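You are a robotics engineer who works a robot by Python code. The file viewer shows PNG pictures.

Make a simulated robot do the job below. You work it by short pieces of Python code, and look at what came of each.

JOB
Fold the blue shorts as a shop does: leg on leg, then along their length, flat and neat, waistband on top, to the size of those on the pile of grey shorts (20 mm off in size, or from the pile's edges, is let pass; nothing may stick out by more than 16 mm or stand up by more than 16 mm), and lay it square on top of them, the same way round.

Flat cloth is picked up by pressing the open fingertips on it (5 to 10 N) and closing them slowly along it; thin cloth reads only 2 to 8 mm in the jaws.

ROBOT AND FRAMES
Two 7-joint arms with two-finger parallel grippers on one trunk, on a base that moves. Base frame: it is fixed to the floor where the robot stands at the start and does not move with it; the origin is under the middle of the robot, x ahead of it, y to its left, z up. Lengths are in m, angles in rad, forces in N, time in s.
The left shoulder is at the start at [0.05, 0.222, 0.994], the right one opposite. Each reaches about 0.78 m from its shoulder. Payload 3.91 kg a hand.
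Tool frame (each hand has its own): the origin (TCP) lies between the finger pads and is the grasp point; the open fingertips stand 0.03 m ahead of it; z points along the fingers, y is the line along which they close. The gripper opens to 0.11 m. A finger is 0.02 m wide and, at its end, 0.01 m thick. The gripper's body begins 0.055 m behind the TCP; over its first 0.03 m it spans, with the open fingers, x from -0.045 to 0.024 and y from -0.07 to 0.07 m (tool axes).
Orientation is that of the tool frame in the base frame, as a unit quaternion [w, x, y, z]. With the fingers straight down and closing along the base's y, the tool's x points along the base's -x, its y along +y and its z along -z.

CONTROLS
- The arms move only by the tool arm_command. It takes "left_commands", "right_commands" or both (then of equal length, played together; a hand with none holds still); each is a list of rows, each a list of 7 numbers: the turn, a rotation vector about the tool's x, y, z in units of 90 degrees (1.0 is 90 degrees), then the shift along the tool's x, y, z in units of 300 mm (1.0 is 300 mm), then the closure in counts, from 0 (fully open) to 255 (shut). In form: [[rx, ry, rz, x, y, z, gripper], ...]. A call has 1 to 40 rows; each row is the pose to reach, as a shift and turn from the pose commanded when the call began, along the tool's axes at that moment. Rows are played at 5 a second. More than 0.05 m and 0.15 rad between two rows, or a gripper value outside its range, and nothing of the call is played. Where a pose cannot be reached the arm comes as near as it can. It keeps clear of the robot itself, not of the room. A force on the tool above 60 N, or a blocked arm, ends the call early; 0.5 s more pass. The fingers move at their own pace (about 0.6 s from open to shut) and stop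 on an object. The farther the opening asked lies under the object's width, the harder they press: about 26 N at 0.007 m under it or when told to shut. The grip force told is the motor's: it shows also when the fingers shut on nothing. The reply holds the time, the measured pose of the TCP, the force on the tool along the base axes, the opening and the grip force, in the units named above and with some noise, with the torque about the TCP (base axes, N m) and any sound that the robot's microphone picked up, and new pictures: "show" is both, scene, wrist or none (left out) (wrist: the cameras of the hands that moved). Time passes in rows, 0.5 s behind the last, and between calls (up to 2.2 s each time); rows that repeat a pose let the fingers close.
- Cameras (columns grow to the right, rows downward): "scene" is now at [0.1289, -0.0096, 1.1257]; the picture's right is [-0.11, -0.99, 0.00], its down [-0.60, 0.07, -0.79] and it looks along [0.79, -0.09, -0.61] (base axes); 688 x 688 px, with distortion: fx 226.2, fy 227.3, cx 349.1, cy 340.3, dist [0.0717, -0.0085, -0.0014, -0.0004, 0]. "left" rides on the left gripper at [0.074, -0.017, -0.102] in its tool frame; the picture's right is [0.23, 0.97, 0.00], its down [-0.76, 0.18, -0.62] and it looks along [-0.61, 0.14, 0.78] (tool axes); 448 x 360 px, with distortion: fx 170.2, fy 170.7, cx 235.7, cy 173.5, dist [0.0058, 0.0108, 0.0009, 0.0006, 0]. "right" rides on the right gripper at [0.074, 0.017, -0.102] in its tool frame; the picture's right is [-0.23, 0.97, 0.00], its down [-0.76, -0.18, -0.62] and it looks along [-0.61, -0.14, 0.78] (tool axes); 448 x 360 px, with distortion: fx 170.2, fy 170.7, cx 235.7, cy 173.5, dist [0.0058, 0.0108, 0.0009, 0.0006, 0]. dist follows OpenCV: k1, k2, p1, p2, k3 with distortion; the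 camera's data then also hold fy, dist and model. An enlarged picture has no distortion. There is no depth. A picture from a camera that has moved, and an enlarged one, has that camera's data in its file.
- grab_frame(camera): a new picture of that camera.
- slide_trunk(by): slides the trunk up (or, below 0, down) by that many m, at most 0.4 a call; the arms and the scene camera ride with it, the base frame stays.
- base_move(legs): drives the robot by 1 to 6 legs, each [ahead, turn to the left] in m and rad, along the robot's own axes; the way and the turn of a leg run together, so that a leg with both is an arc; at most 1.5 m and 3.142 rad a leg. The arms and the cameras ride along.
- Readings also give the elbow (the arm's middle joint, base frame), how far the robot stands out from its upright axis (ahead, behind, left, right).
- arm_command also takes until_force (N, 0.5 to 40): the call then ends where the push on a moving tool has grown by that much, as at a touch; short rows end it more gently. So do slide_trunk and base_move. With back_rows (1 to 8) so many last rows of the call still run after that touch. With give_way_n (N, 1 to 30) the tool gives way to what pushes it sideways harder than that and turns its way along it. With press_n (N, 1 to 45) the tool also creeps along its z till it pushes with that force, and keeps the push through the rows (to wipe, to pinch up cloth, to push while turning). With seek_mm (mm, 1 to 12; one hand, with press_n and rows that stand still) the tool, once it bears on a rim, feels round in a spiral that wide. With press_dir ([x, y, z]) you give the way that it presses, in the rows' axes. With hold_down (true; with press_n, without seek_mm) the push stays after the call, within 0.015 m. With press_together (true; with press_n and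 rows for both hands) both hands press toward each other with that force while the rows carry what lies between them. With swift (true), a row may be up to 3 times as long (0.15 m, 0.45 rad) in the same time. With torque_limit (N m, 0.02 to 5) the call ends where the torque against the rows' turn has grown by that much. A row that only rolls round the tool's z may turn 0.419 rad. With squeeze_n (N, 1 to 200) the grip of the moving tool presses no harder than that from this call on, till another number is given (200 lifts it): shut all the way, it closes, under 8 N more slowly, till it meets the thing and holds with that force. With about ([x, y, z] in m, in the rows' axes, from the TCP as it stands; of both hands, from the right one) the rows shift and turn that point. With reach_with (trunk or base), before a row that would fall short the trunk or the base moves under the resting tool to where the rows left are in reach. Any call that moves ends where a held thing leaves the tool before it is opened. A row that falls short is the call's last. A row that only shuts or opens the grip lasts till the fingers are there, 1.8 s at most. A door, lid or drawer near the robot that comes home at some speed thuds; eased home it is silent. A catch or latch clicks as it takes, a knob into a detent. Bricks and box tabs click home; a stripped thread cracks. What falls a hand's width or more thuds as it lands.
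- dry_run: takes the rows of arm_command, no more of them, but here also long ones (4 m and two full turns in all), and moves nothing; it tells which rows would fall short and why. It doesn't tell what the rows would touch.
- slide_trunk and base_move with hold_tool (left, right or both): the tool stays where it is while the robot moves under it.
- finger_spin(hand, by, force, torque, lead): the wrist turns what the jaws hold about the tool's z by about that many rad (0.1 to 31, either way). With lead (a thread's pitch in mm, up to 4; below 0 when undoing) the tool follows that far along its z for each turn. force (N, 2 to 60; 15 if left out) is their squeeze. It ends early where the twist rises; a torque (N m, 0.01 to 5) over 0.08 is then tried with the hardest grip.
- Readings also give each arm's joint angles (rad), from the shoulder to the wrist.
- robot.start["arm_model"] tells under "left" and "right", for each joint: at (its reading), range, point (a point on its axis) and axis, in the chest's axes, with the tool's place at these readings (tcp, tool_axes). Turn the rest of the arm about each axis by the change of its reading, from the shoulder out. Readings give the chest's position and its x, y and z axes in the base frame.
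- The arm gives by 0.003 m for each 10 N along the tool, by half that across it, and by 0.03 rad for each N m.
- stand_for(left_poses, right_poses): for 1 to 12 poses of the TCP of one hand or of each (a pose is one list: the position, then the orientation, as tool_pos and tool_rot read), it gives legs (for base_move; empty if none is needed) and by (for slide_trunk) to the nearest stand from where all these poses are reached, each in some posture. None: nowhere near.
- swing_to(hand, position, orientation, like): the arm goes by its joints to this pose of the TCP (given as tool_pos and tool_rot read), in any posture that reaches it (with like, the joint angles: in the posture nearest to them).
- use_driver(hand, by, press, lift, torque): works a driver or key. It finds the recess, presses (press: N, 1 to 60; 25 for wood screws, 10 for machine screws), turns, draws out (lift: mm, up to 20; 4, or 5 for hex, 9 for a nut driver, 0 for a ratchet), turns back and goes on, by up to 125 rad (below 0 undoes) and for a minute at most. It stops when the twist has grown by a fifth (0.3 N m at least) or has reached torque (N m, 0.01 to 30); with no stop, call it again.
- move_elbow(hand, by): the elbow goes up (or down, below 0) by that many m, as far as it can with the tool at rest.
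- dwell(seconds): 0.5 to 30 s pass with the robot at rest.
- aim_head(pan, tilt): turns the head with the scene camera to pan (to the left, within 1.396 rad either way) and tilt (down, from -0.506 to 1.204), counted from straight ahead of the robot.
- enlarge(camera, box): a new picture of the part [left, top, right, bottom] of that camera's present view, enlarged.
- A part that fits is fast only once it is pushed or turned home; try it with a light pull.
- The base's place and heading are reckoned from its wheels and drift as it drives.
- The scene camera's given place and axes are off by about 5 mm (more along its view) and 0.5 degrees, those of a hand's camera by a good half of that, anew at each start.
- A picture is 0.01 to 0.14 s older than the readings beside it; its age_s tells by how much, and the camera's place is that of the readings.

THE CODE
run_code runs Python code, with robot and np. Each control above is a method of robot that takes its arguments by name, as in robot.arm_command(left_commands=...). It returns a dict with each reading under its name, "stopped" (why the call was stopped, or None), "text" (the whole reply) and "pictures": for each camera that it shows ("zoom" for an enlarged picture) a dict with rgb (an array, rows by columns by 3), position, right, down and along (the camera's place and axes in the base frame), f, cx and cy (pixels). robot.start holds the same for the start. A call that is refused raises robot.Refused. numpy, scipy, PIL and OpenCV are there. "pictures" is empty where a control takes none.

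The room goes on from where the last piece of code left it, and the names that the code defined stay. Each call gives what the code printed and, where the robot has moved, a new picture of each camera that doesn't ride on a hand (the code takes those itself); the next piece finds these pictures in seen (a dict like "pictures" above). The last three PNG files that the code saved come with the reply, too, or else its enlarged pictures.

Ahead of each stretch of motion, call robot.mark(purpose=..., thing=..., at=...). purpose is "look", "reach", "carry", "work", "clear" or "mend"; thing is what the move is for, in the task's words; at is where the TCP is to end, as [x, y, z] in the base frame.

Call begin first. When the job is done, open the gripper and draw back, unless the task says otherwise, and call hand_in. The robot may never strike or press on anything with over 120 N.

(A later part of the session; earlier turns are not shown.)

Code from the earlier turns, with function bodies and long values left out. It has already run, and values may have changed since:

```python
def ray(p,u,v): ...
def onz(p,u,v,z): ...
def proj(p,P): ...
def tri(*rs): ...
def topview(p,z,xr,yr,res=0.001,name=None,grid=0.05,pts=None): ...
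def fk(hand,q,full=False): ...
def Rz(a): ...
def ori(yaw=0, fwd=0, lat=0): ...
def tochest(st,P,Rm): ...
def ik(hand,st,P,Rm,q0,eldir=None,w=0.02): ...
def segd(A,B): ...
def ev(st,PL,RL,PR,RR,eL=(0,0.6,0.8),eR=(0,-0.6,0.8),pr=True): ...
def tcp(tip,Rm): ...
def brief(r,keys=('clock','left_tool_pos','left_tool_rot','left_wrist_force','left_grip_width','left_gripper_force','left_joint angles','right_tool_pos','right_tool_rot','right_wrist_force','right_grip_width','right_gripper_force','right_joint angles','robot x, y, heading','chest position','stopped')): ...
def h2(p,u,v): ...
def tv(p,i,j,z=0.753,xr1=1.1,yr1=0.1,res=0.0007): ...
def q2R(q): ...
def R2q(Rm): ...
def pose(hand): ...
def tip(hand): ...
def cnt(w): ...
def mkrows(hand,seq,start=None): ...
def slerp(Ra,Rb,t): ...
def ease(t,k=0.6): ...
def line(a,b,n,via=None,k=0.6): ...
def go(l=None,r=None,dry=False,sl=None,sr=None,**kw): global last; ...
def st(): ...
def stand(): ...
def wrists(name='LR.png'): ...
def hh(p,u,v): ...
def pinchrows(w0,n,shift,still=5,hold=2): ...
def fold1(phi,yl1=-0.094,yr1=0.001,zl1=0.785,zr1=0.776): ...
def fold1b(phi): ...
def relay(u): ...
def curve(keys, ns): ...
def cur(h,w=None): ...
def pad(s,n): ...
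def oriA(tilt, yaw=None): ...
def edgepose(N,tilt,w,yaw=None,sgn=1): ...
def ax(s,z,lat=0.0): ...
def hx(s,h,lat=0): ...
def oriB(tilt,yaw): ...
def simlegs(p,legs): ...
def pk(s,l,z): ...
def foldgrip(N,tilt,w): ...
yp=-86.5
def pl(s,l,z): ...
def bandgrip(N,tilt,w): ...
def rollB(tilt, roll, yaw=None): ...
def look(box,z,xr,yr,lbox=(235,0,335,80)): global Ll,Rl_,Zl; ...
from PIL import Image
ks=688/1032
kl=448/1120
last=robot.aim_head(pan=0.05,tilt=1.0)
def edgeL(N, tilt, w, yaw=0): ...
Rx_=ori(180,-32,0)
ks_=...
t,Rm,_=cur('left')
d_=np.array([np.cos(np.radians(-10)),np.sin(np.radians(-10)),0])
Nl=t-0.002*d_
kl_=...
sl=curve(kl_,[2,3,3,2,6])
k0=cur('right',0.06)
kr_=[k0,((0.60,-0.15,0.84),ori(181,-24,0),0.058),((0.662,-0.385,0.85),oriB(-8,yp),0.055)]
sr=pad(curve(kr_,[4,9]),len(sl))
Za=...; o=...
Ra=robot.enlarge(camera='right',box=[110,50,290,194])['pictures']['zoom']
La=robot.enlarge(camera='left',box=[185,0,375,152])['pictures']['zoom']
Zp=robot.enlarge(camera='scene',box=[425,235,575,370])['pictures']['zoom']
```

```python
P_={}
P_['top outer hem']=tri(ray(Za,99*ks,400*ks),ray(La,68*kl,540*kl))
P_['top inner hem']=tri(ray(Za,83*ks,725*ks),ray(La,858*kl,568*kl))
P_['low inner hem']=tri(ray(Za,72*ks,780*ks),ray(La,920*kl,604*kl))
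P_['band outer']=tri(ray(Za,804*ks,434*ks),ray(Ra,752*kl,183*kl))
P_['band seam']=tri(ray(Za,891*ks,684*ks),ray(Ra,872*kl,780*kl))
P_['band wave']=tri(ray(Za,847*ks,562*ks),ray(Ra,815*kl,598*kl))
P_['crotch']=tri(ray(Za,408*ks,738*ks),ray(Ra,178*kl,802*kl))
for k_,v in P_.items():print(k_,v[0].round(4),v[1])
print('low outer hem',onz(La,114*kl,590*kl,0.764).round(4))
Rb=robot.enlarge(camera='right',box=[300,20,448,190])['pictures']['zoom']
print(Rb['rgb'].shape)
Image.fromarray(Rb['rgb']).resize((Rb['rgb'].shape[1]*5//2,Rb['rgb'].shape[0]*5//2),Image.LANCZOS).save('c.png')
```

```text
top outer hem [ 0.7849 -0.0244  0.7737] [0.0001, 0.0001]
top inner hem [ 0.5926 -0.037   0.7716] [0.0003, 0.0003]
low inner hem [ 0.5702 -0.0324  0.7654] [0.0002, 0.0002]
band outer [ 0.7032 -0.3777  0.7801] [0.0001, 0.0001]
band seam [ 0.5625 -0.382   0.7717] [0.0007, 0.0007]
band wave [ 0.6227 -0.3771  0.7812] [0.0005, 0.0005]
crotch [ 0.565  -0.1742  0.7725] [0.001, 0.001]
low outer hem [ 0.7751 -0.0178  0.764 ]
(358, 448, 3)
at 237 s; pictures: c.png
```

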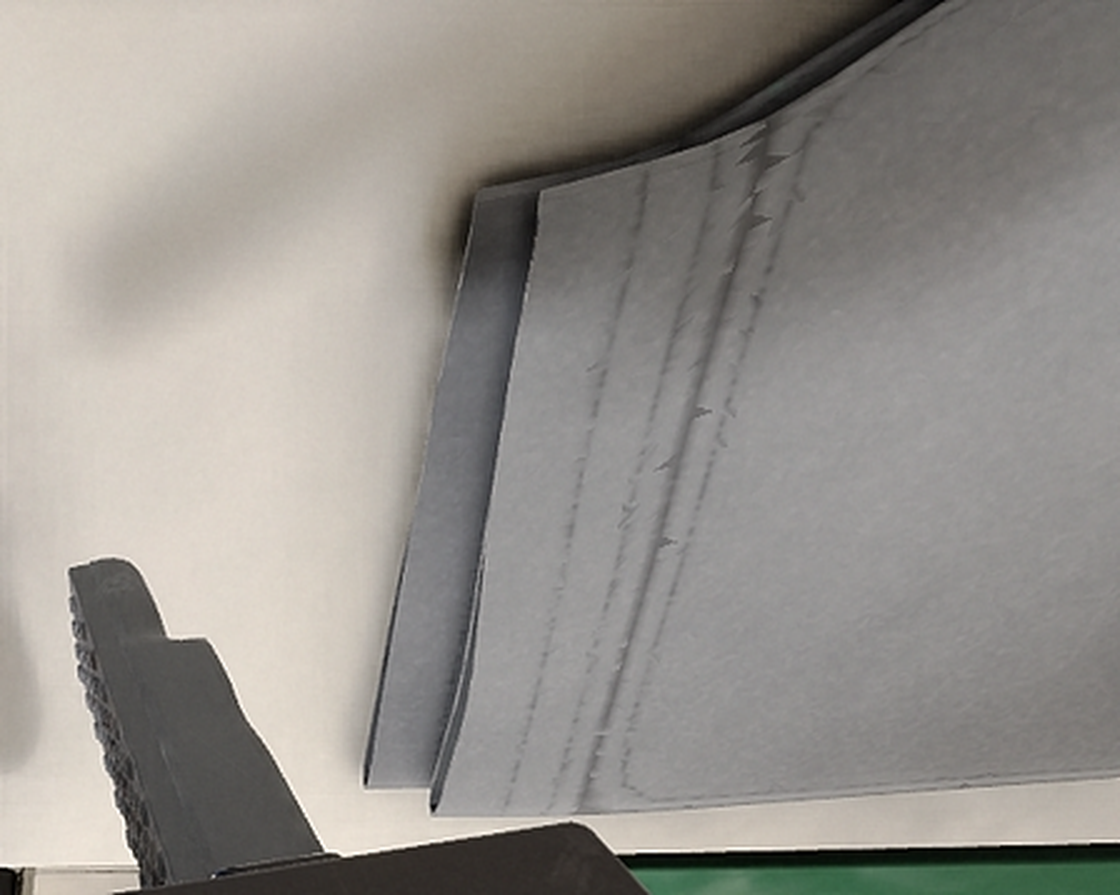

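```python
print('grey top band outer',tri(ray(Zp,113*ks,450*ks),ray(Rb,541*kl,191*kl)))
print('grey top band seam',tri(ray(Zp,312*ks,808*ks),ray(Rb,434*kl,814*kl)))
print('grey low band outer',tri(ray(Zp,85*ks,483*ks),ray(Rb,478*kl,189*kl)))
print('grey low band seam',tri(ray(Zp,252*ks,845*ks),ray(Rb,366*kl,787*kl)))
for n_,uv,zz in(('fold seam',(944,669),0.78),('fold outer',(570,231),0.778),('hem outer',(193,249),0.772),('hem outer2',(181,276),0.775),('low fold seam',(900,732),0.764)):
    print(n_,onz(Zp,uv[0]*ks,uv[1]*ks,zz).round(3))
qr=np.array(last['right_joint angles'])
KR=[((0.662,-0.36,0.766),oriB(-18,yp)),((0.675,-0.60,0.90),oriB(-15,yp)),((0.68,-0.82,0.915),oriB(-3,yp)),((0.68,-0.82,0.915),oriB(-12,yp)),((0.672,-0.70,0.96),oriB(15,yp)),((0.66,-0.53,0.795),oriB(55,yp)),((0.657,-0.48,0.81),oriB(55,yp))]
for hd in(-11,0,10,18):
    s=(0.2373,-0.2063,np.radians(hd),1.077);print('heading',hd);q=qr.copy()
    for t,Rm in KR:
        q,e,W=ik('right',s,tcp(t,Rm),Rm,q,(0,-0.6,0.8),0.002);print('  R err %.3f d %.3f'%(e,np.linalg.norm(W[2]-W[0])),q.round(2))
```

```text
grey top band outer (array([ 0.7035, -0.4966,  0.7752]), [0.0004, 0.0004])
grey top band seam (array([ 0.562 , -0.5047,  0.7752]), [0.0008, 0.0008])
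grey low band outer (array([ 0.703 , -0.4914,  0.7609]), [0.0005, 0.0005])
grey low band seam (array([ 0.5601, -0.4918,  0.7606]), [0.0005, 0.0005])
fold seam [ 0.579 -0.707  0.78 ]
fold outer [ 0.781 -0.698  0.778]
hem outer [ 0.798 -0.564  0.772]
hem outer2 [ 0.782 -0.551  0.775]
low fold seam [ 0.568 -0.698  0.764]
heading -11
  R err 0.000 d 0.434 [ 1.49  0.58 -1.79  1.61 -1.41  1.09  0.71]
  R err 0.000 d 0.490 [ 1.83  0.91 -1.86  1.31 -1.14  1.5   0.1 ]
  R err 0.003 d 0.587 [ 1.71  0.61 -1.92  0.14 -1.25  1.67 -0.73]
  R err 0.016 d 0.587 [ 1.7   0.65 -1.8   0.14 -1.26  1.72 -0.75]
  R err 0.000 d 0.483 [ 2.07  0.88 -2.05  1.35 -1.51  1.6   0.14]
  R err 0.000 d 0.442 [ 1.71  0.2  -2.31  1.57 -1.86  1.73  1.14]
  R err 0.000 d 0.446 [ 1.75  0.06 -2.3   1.55 -1.72  1.75  1.19]
heading 0
  R err 0.000 d 0.392 [ 1.5   0.87 -1.81  1.82 -1.47  1.05  0.82]
  R err 0.000 d 0.454 [ 1.85  1.26 -1.81  1.51 -1.23  1.55  0.18]
  R err 0.000 d 0.566 [ 1.9   1.11 -1.99  0.67 -1.34  1.64 -0.52]
  R err 0.003 d 0.587 [ 1.74  0.9  -1.88  0.14 -1.24  1.79 -0.81]
  R err 0.000 d 0.448 [ 2.12  1.24 -1.96  1.54 -1.66  1.76  0.18]
  R err 0.000 d 0.402 [ 1.66  0.53 -2.23  1.77 -1.95  1.86  1.24]
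  R err 0.000 d 0.406 [ 1.73  0.36 -2.26  1.75 -1.78  1.85  1.32]
heading 10
  R err 0.000 d 0.356 [ 1.47  1.15 -1.8   1.98 -1.53  1.04  0.88]
  R err 0.000 d 0.429 [ 1.69  1.57 -1.58  1.64 -1.31  1.64  0.21]
  R err 0.000 d 0.550 [ 1.83  1.45 -1.64  0.86 -1.62  1.76 -0.48]
  R err 0.000 d 0.577 [ 1.82  1.32 -1.69  0.51 -1.48  1.82 -0.67]
  R err 0.000 d 0.422 [ 1.92  1.55 -1.61  1.67 -1.8   1.93  0.15]
  R err 0.000 d 0.365 [ 1.6   0.83 -2.17  1.93 -2.04  1.96  1.29]
  R err 0.000 d 0.369 [ 1.7   0.64 -2.23  1.92 -1.84  1.94  1.41]
heading 18
  R err 0.000 d 0.330 [ 1.41  1.39 -1.76  2.09 -1.57  1.03  0.9 ]
  R err 0.000 d 0.414 [ 1.45  1.82 -1.36  1.71 -1.27  1.61  0.17]
  R err 0.000 d 0.543 [ 1.36  1.68 -1.16  0.92 -1.63  1.77 -0.5 ]
  R err 0.000 d 0.571 [ 1.43  1.55 -1.1   0.61 -1.68  1.89 -0.68]
  R err 0.000 d 0.408 [ 1.29  1.83 -1.04  1.74 -1.72  1.85  0.13]
  R err 0.000 d 0.338 [ 1.65  1.03 -2.25  2.05 -2.05  1.96  1.36]
  R err 0.000 d 0.340 [ 1.74  0.83 -2.3   2.04 -1.84  1.94  1.49]
at 237 s; pictures: none, as the robot has not moved
```

```python
robot.mark(purpose='reach',thing='blue shorts: waistband',at=[0.66,-0.37,0.795])
last=robot.base_move(legs=[[0,0.30]],hold_tool='right');st()
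last=robot.aim_head(pan=-0.45,tilt=1.0)
Ra=robot.enlarge(camera='right',box=[110,30,400,215])['pictures']['zoom']
Image.fromarray(Ra['rgb']).resize((1120,895),Image.LANCZOS).save('c.png')
Za=robot.enlarge(camera='scene',box=[290,230,530,400])['pictures']['zoom']
Image.fromarray(Za['rgb']).resize((1032,1032),Image.LANCZOS).save('a.png')
```

```text
left tip [0.6435 0.1863 0.86  ] F [0.5, 0.4, -1.5] w 0.0534 gf 0.0 q [1.698, 1.283, -1.868, 1.454, -0.892, 1.307, -1.491] el [0.339, 0.309, 1.087]
right tip [ 0.6625 -0.3858  0.8499] F [0.4, 2.1, -1.1] w 0.0565 gf 0.0 q [1.503, 1.049, -1.531, 1.974, -1.524, 1.454, 0.958] el [0.499, -0.653, 1.069]
t 240.5 base [0.2387, -0.2088, 0.1] chest [0.2373, -0.2063, 1.0798] stopped None
at 242 s; pictures: scene, c.png, a.png
```

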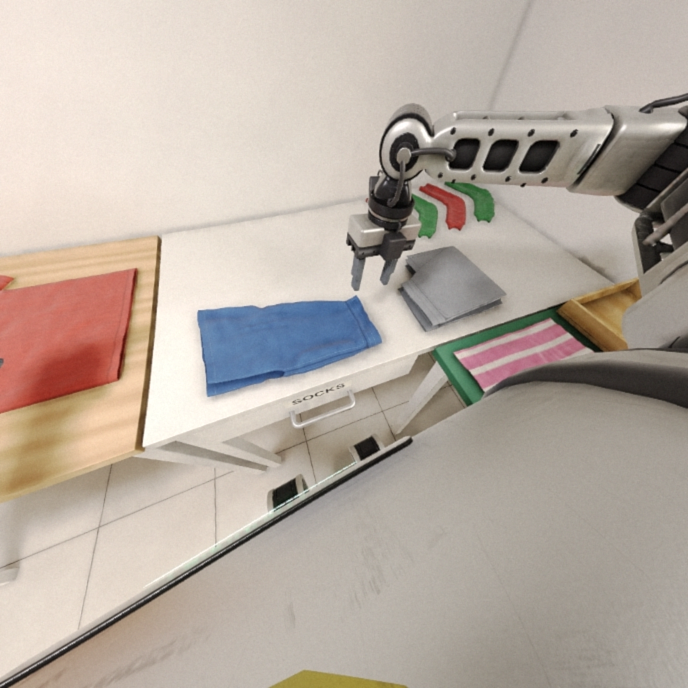

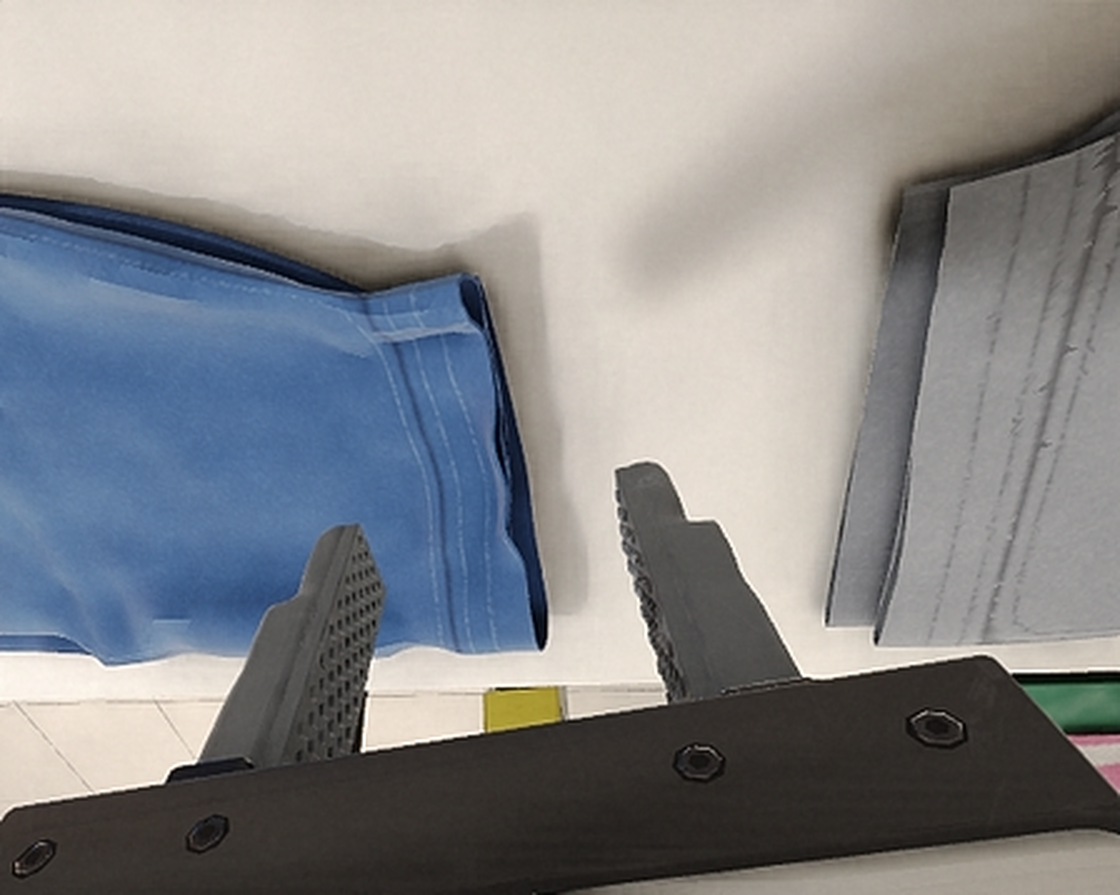

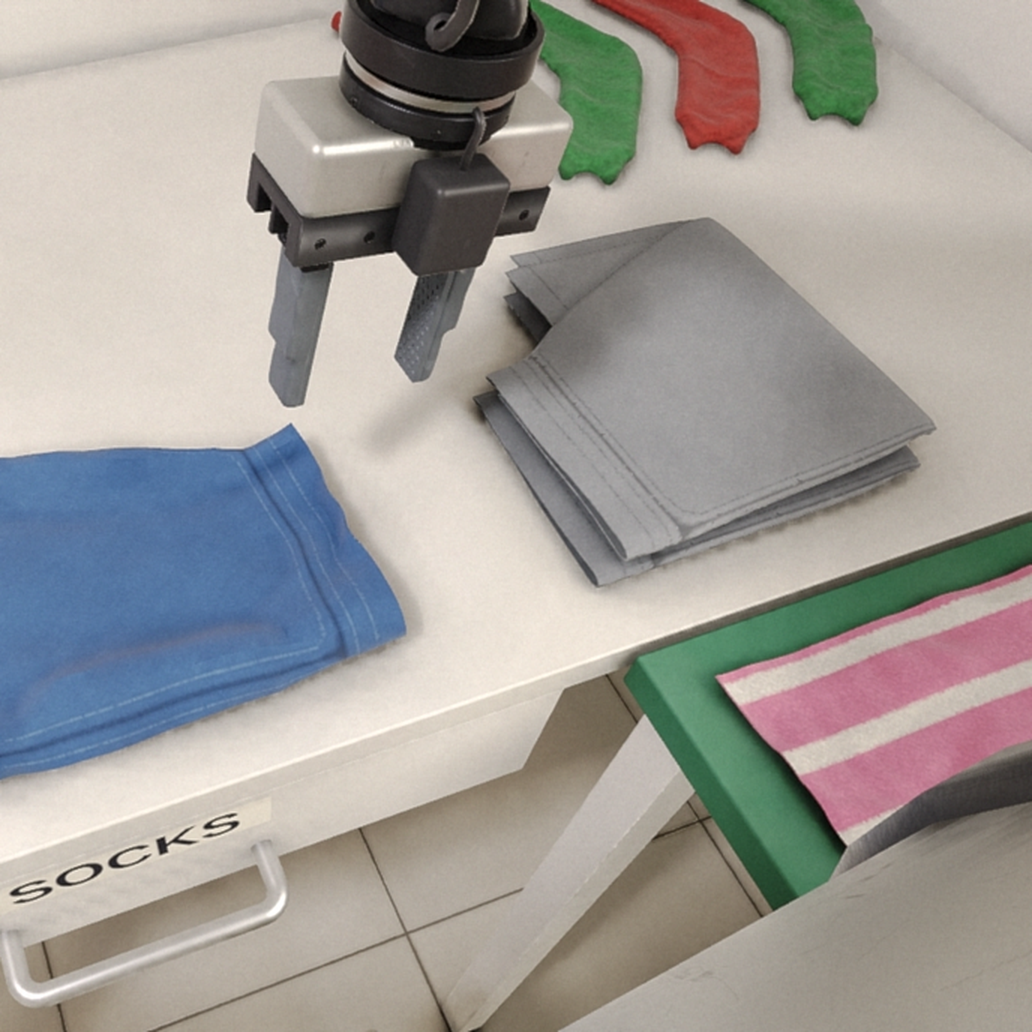

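```python
G={}
for n_,u1,u2 in(('band outer',(291,424),(464,274)),('band seam',(406,633),(540,649)),('band wave',(350,530),(503,537)),('g top outer',(486,378),(952,187)),('g top seam',(628,560),(877,644)),('g low outer',(474,397),(905,186)),('g low seam',(598,586),(828,625))):
    G[n_]=tri(ray(Za,u1[0]*ks,u1[1]*ks),ray(Ra,u2[0]*kl,u2[1]*kl));print(n_,G[n_][0].round(4),G[n_][1])
for n_,uv,zz in(('fold seam',(935,429),0.778),('fold outer',(708,218),0.777),('hem outer',(510,256),0.772),('hem outer2',(504,272),0.775),('low fold seam',(919,465),0.764)):
    G[n_]=(onz(Za,uv[0]*ks,uv[1]*ks,zz),0);print(n_,G[n_][0].round(4))
for uv,zz in(((492,345),0.776),((497,400),0.776),((507,470),0.776),((512,400),0.763),((530,500),0.763),((410,385),0.77),((430,470),0.77)):print(uv,onz(Ra,uv[0]*kl,uv[1]*kl,zz).round(4))
```

```text
band outer [ 0.7038 -0.3769  0.7794] [0.0005, 0.0005]
band seam [ 0.5632 -0.3813  0.7717] [0.0007, 0.0007]
band wave [ 0.6232 -0.3765  0.7825] [0.0006, 0.0006]
g top outer [ 0.704  -0.4965  0.7739] [0.0003, 0.0003]
g top seam [ 0.5625 -0.5047  0.775 ] [0.0005, 0.0005]
g low outer [ 0.7037 -0.4908  0.761 ] [0.0007, 0.0007]
g low seam [ 0.561  -0.4914  0.7608] [0.0008, 0.0008]
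fold seam [ 0.5805 -0.7072  0.778 ]
fold outer [ 0.7833 -0.6973  0.777 ]
hem outer [ 0.7988 -0.5625  0.772 ]
hem outer2 [ 0.7829 -0.5493  0.775 ]
low fold seam [ 0.5697 -0.697   0.764 ]
(492, 345) [ 0.6837 -0.3813  0.776 ]
(497, 400) [ 0.6677 -0.3802  0.776 ]
(507, 470) [ 0.6447 -0.3798  0.776 ]
(512, 400) [ 0.6626 -0.3827  0.763 ]
(530, 500) [ 0.6263 -0.3839  0.763 ]
(410, 385) [ 0.6736 -0.3523  0.77  ]
(430, 470) [ 0.6446 -0.3522  0.77  ]
at 242 s; pictures: none, as the robot has not moved
```

```python
def edgeR(N,tilt,w,yaw=-89):
    Rm=oriB(tilt,yaw);yv=Rm[:,1]*np.sign(-Rm[1,1])
    return (np.array(N)+yv*max(w,0.006)/2,Rm,w)
N=np.array([0.660,-0.345,0.7665])
robot.mark(purpose='reach',thing='blue shorts: waistband',at=list(tcp(*edgeR(N,-8,0.055)[:2])))
o=go(r=curve([cur('right',0.055),edgeR(N+[0,0,0.012],-8,0.055)],[5]))
o=go(r=curve([cur('right',0.055),edgeR(N+[0,0,-0.005],-8,0.055)],[5]),until_force=6);st()
Ra=robot.enlarge(camera='right',box=[120,50,320,210])['pictures']['zoom']
Image.fromarray(Ra['rgb']).resize((1120,895),Image.LANCZOS).save('c.png')
Za=robot.enlarge(camera='scene',box=[325,270,415,360])['pictures']['zoom']
Image.fromarray(Za['rgb']).resize((1032,1032),Image.LANCZOS).save('a.png')
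```

```text
left tip [0.6433 0.1865 0.86  ] F [1.2, 0.5, -0.6] w 0.0534 gf 0.1 q [1.698, 1.283, -1.868, 1.454, -0.892, 1.307, -1.491] el [0.339, 0.309, 1.087]
right tip [ 0.661  -0.3724  0.7651] F [0.0, 1.3, 1.2] w 0.0565 gf 0.1 q [1.328, 0.993, -1.604, 1.936, -1.707, 1.272, 1.033] el [0.506, -0.642, 1.036]
t 244.7 base [0.2387, -0.2088, 0.1] chest [0.2373, -0.2063, 1.0798] stopped stopped in row 5 (right hand): the force on the tool changed by as much as was asked; the commanded pose now lies on the row's line, as far along as the tool got
at 245 s; pictures: scene, c.png, a.png
```

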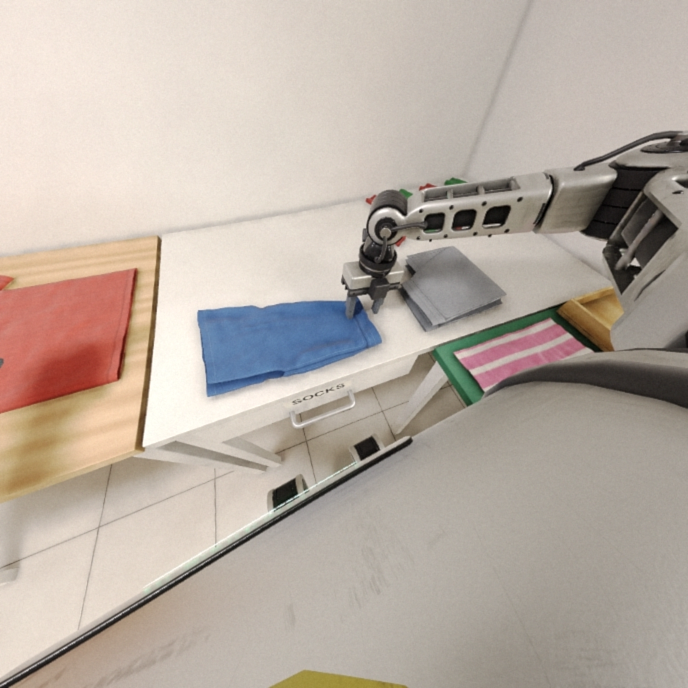

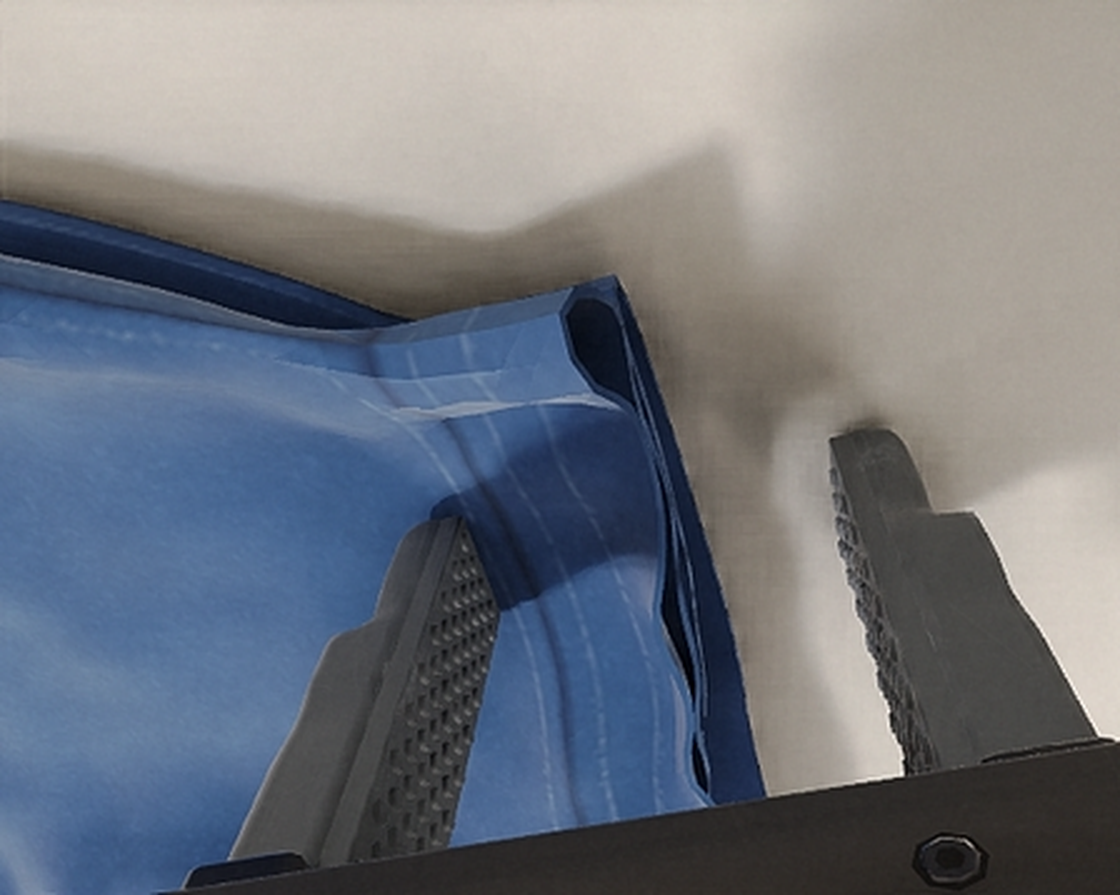

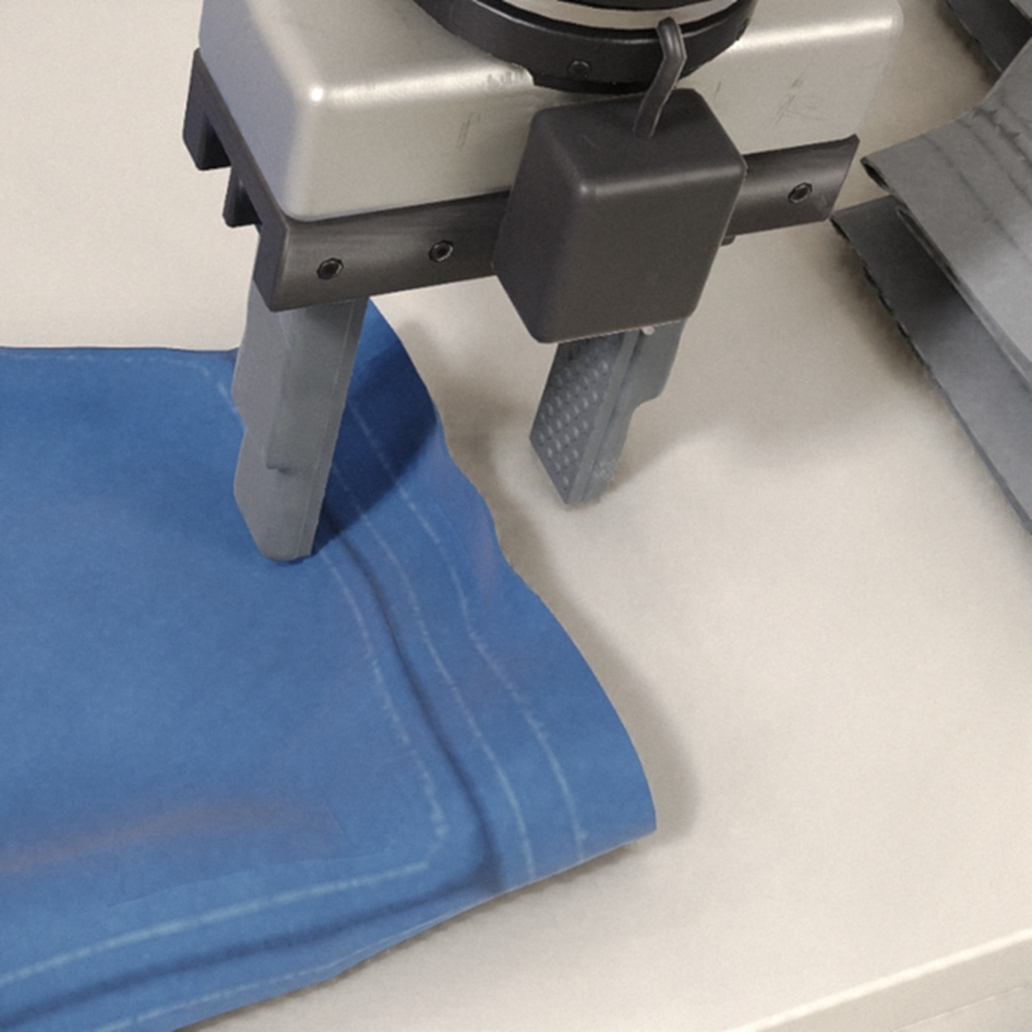

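```python
t,Rm,w=cur('right');yv=Rm[:,1]*np.sign(-Rm[1,1]);N=t-yv*w/2;print(N)
N[2]=0.767
ws=[0.048,0.042,0.037,0.032,0.027,0.022,0.017,0.012,0.006,0.0,0.0];ts=[-8,-8.5,-9.5,-10.5,-12,-14,-16.5,-19,-21,-21,-21]
seq=[]
for w,tt in zip(ws,ts):
    a=edgeR(N,tt,max(w,0.008));seq.append((tcp(a[0],a[1]),a[1],w))
robot.mark(purpose='work',thing='blue shorts: pinch the waistband',at=list(seq[-1][0]))
o=go(r=seq,press_n=7);st()
Ra=robot.enlarge(camera='right',box=[120,50,320,210])['pictures']['zoom']
Image.fromarray(Ra['rgb']).resize((1120,895),Image.LANCZOS).save('c.png')
Za=robot.enlarge(camera='scene',box=[315,270,405,360])['pictures']['zoom']
Image.fromarray(Za['rgb']).resize((1032,1032),Image.LANCZOS).save('a.png')
```

```text
[ 0.6606 -0.3444  0.7692]
left tip [0.6431 0.1865 0.8602] F [0.6, -0.1, 0.2] w 0.0534 gf 0.0 q [1.698, 1.283, -1.868, 1.454, -0.892, 1.307, -1.491] el [0.339, 0.309, 1.087]
right tip [ 0.6609 -0.3477  0.7641] F [0.6, -0.4, 7.0] w 0.0061 gf 13.4 q [1.244, 1.042, -1.545, 1.918, -1.593, 1.093, 0.908] el [0.492, -0.652, 1.027]
t 251.8 base [0.2387, -0.2089, 0.1] chest [0.2369, -0.2064, 1.0798] stopped None
at 252 s; pictures: scene, c.png, a.png
```

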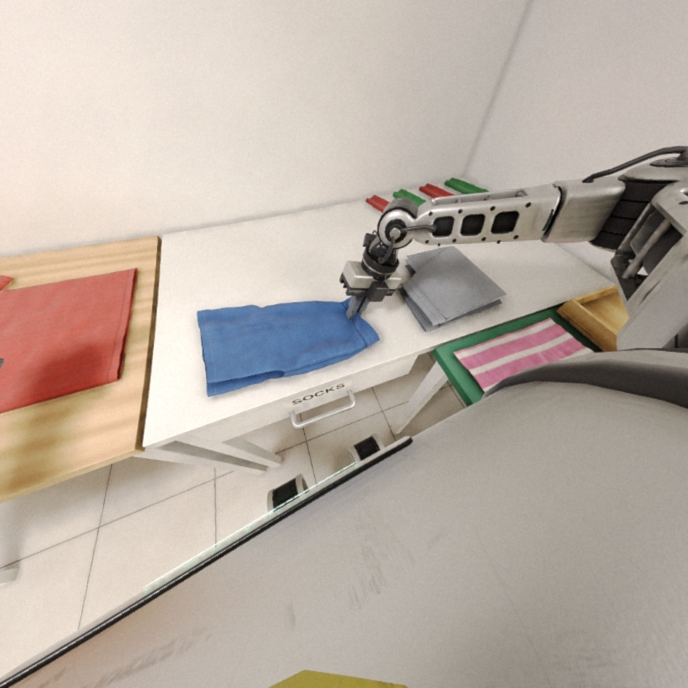

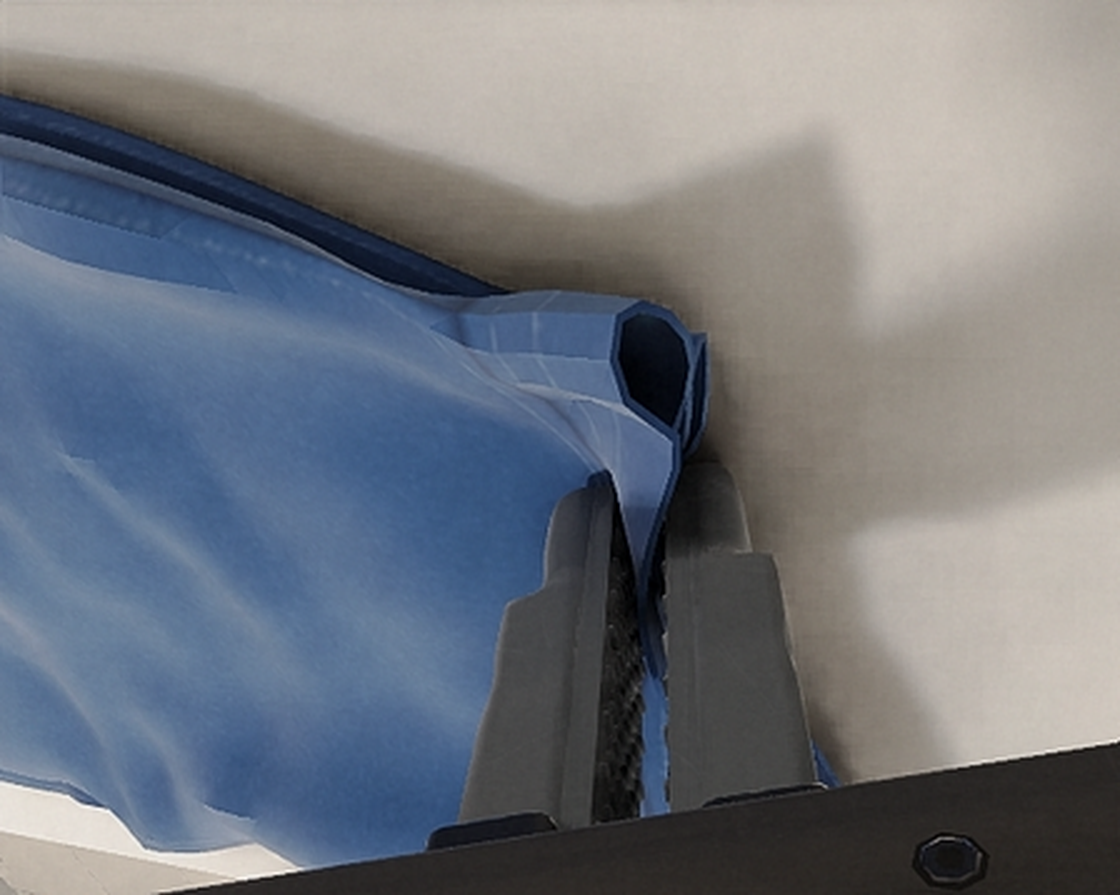

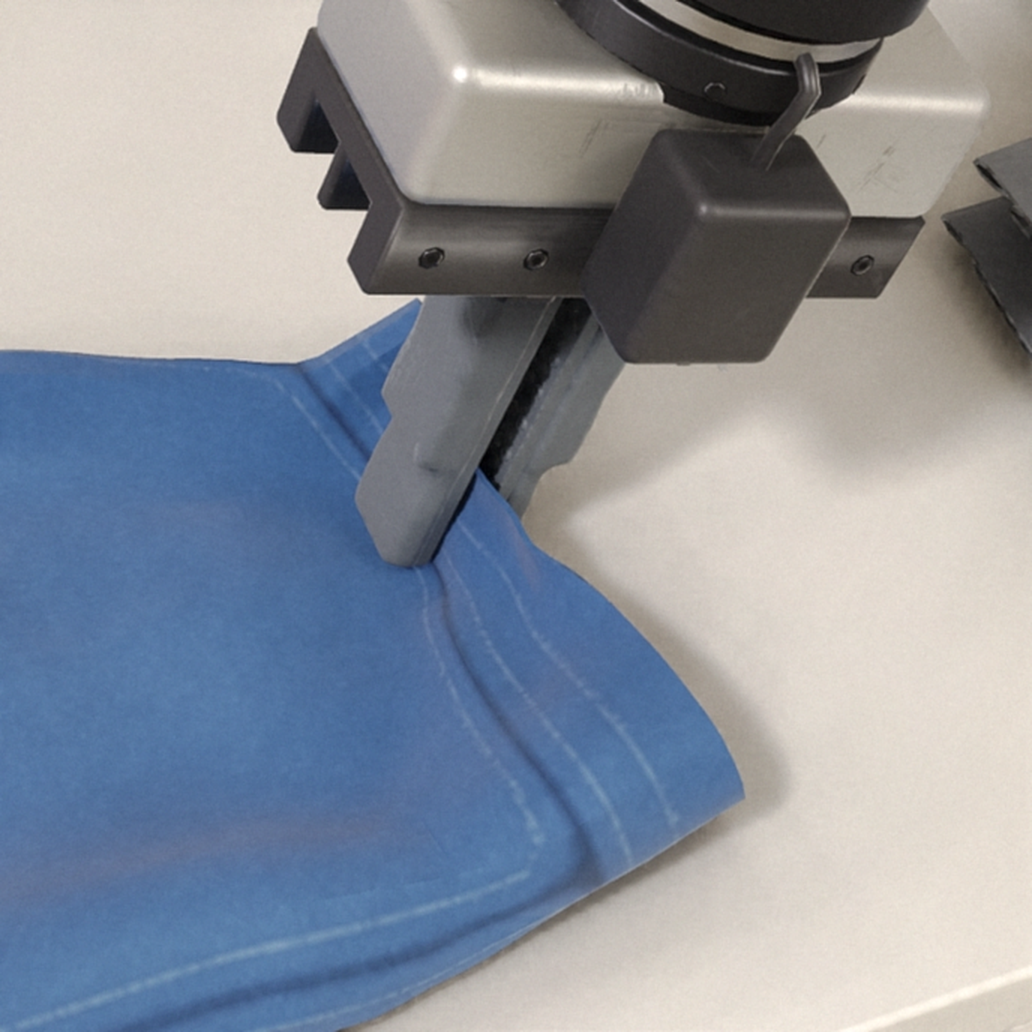

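```python
sr=curve([cur('right',0),((0.6615,-0.372,0.805),oriB(-28,-88.5),0),((0.666,-0.47,0.862),oriB(-32,-87.5),0)],[4,8])
robot.mark(purpose='carry',thing='blue shorts: draw them by the waistband onto the pile of grey shorts',at=[0.68,-0.82,0.94])
o=go(r=sr);st()
Ra=robot.enlarge(camera='right',box=[40,0,340,240])['pictures']['zoom']
Image.fromarray(Ra['rgb']).resize((1120,895),Image.LANCZOS).save('c.png')
Za=robot.enlarge(camera='scene',box=[240,210,520,400])['pictures']['zoom']
Image.fromarray(Za['rgb']).resize((1032,1032),Image.LANCZOS).save('a.png')
topview(Za,0.765,(0.50,0.84),(-0.62,-0.12),res=0.0005,grid=0.02,name='top1.png');
```

```text
left tip [0.6433 0.1864 0.8601] F [0.5, -0.1, -0.4] w 0.0534 gf 0.0 q [1.698, 1.283, -1.868, 1.454, -0.892, 1.307, -1.491] el [0.339, 0.309, 1.087]
right tip [ 0.6655 -0.4695  0.8584] F [-0.6, 2.4, -0.8] w 0.0049 gf 25.9 q [1.274, 1.393, -1.349, 1.785, -1.117, 1.293, 0.349] el [0.408, -0.703, 1.063]
t 254.6 base [0.2387, -0.2089, 0.1] chest [0.2373, -0.2064, 1.0798] stopped None
at 255 s; pictures: scene, c.png, a.png, top1.png
```

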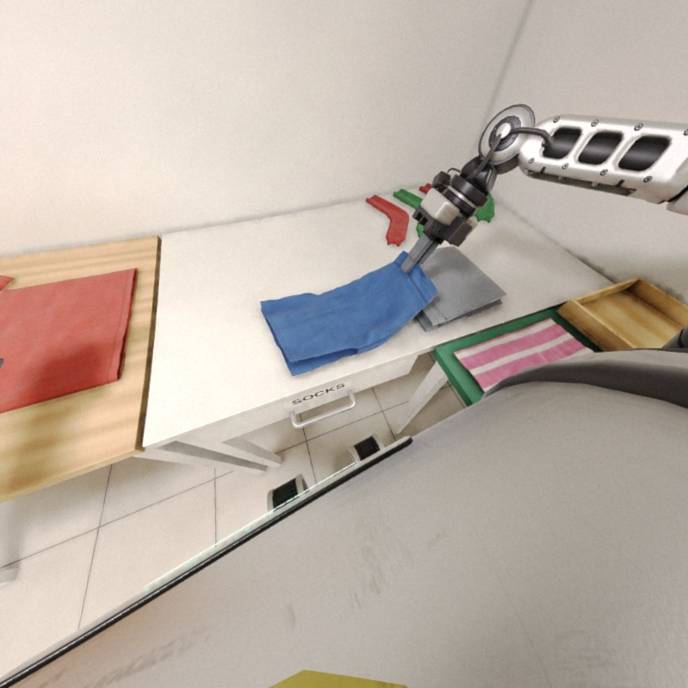

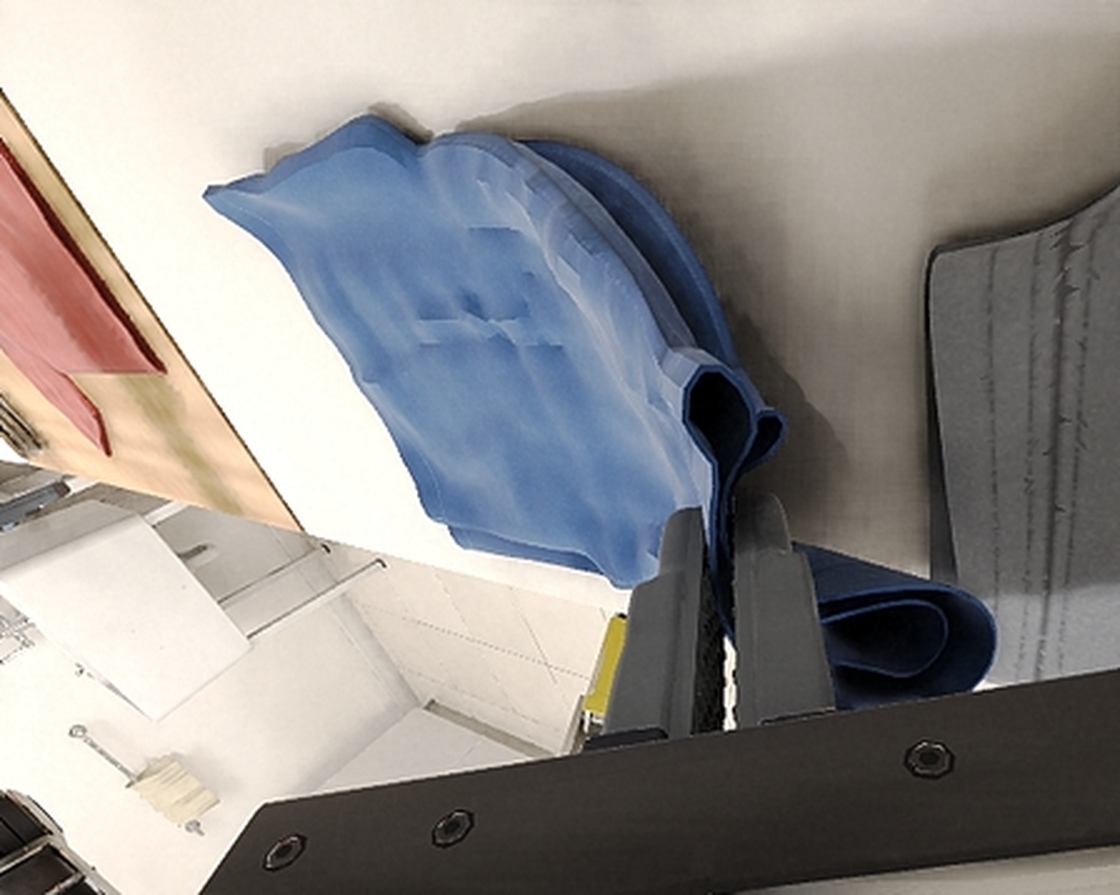

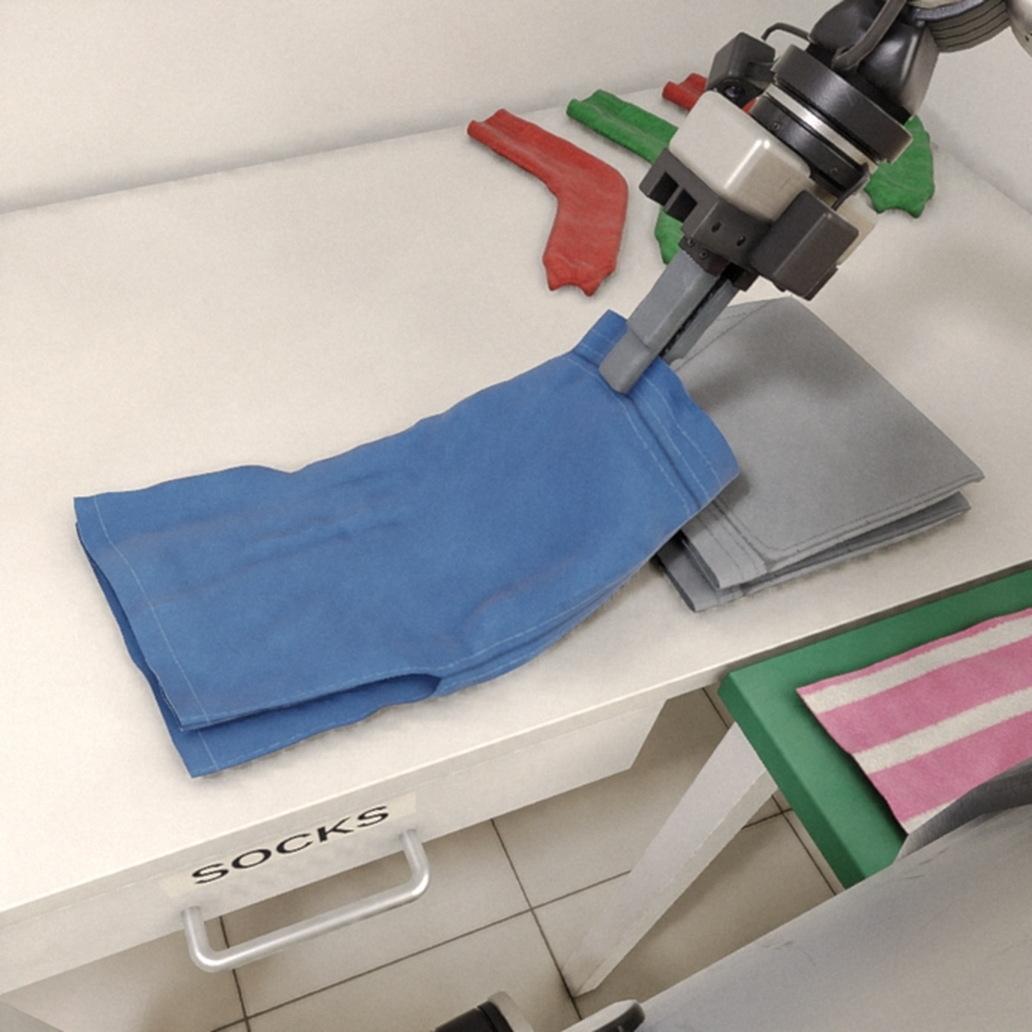

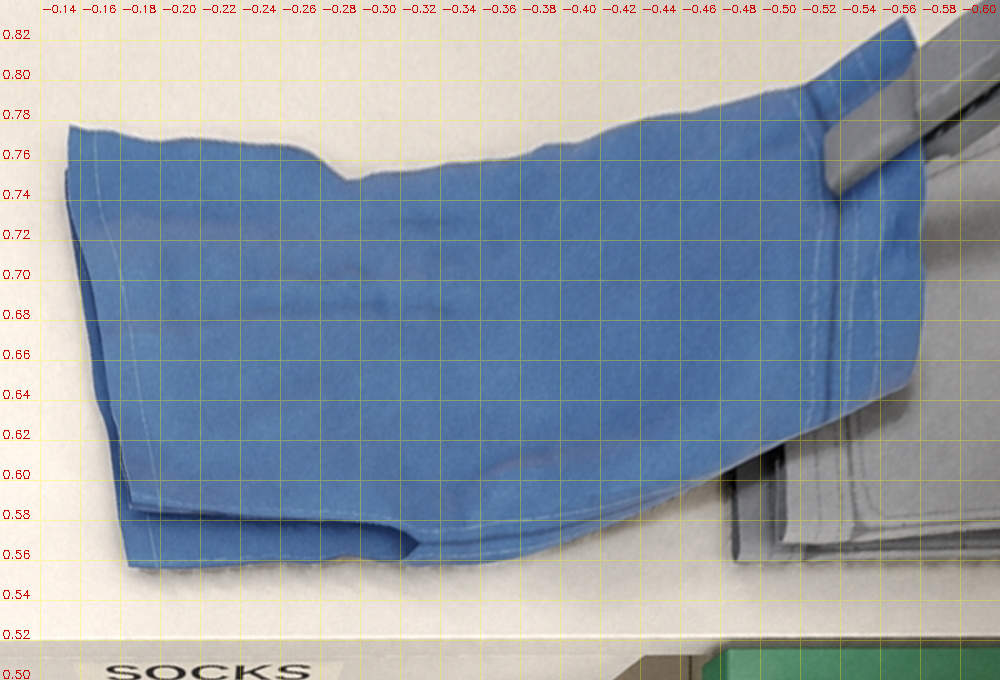

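```python
sr=curve([cur('right',0),((0.676,-0.56,0.885),oriB(-28,-87.5),0),((0.683,-0.69,0.905),oriB(-18,-87.5),0)],[6,8])
o=go(r=sr);st()
Ra=robot.enlarge(camera='right',box=[40,0,340,240])['pictures']['zoom']
Image.fromarray(Ra['rgb']).resize((1120,895),Image.LANCZOS).save('c.png')
Za=robot.enlarge(camera='scene',box=[330,190,540,370])['pictures']['zoom']
Image.fromarray(Za['rgb']).resize((1032,1032),Image.LANCZOS).save('a.png')
topview(Za,0.772,(0.50,0.84),(-0.80,-0.34),res=0.0005,grid=0.02,name='top1.png');
```

```text
left tip [0.6434 0.1865 0.86  ] F [0.1, 0.1, 0.0] w 0.0534 gf 0.1 q [1.698, 1.283, -1.868, 1.454, -0.892, 1.307, -1.491] el [0.339, 0.309, 1.087]
right tip [ 0.6824 -0.6899  0.9036] F [-0.2, 2.8, -1.8] w 0.0049 gf 26.0 q [1.379, 1.408, -1.218, 1.199, -1.34, 1.759, -0.106] el [0.405, -0.705, 1.074]
t 258.1 base [0.2387, -0.2089, 0.1] chest [0.2373, -0.2063, 1.0798] stopped None
at 259 s; pictures: scene, c.png, a.png, top1.png
```

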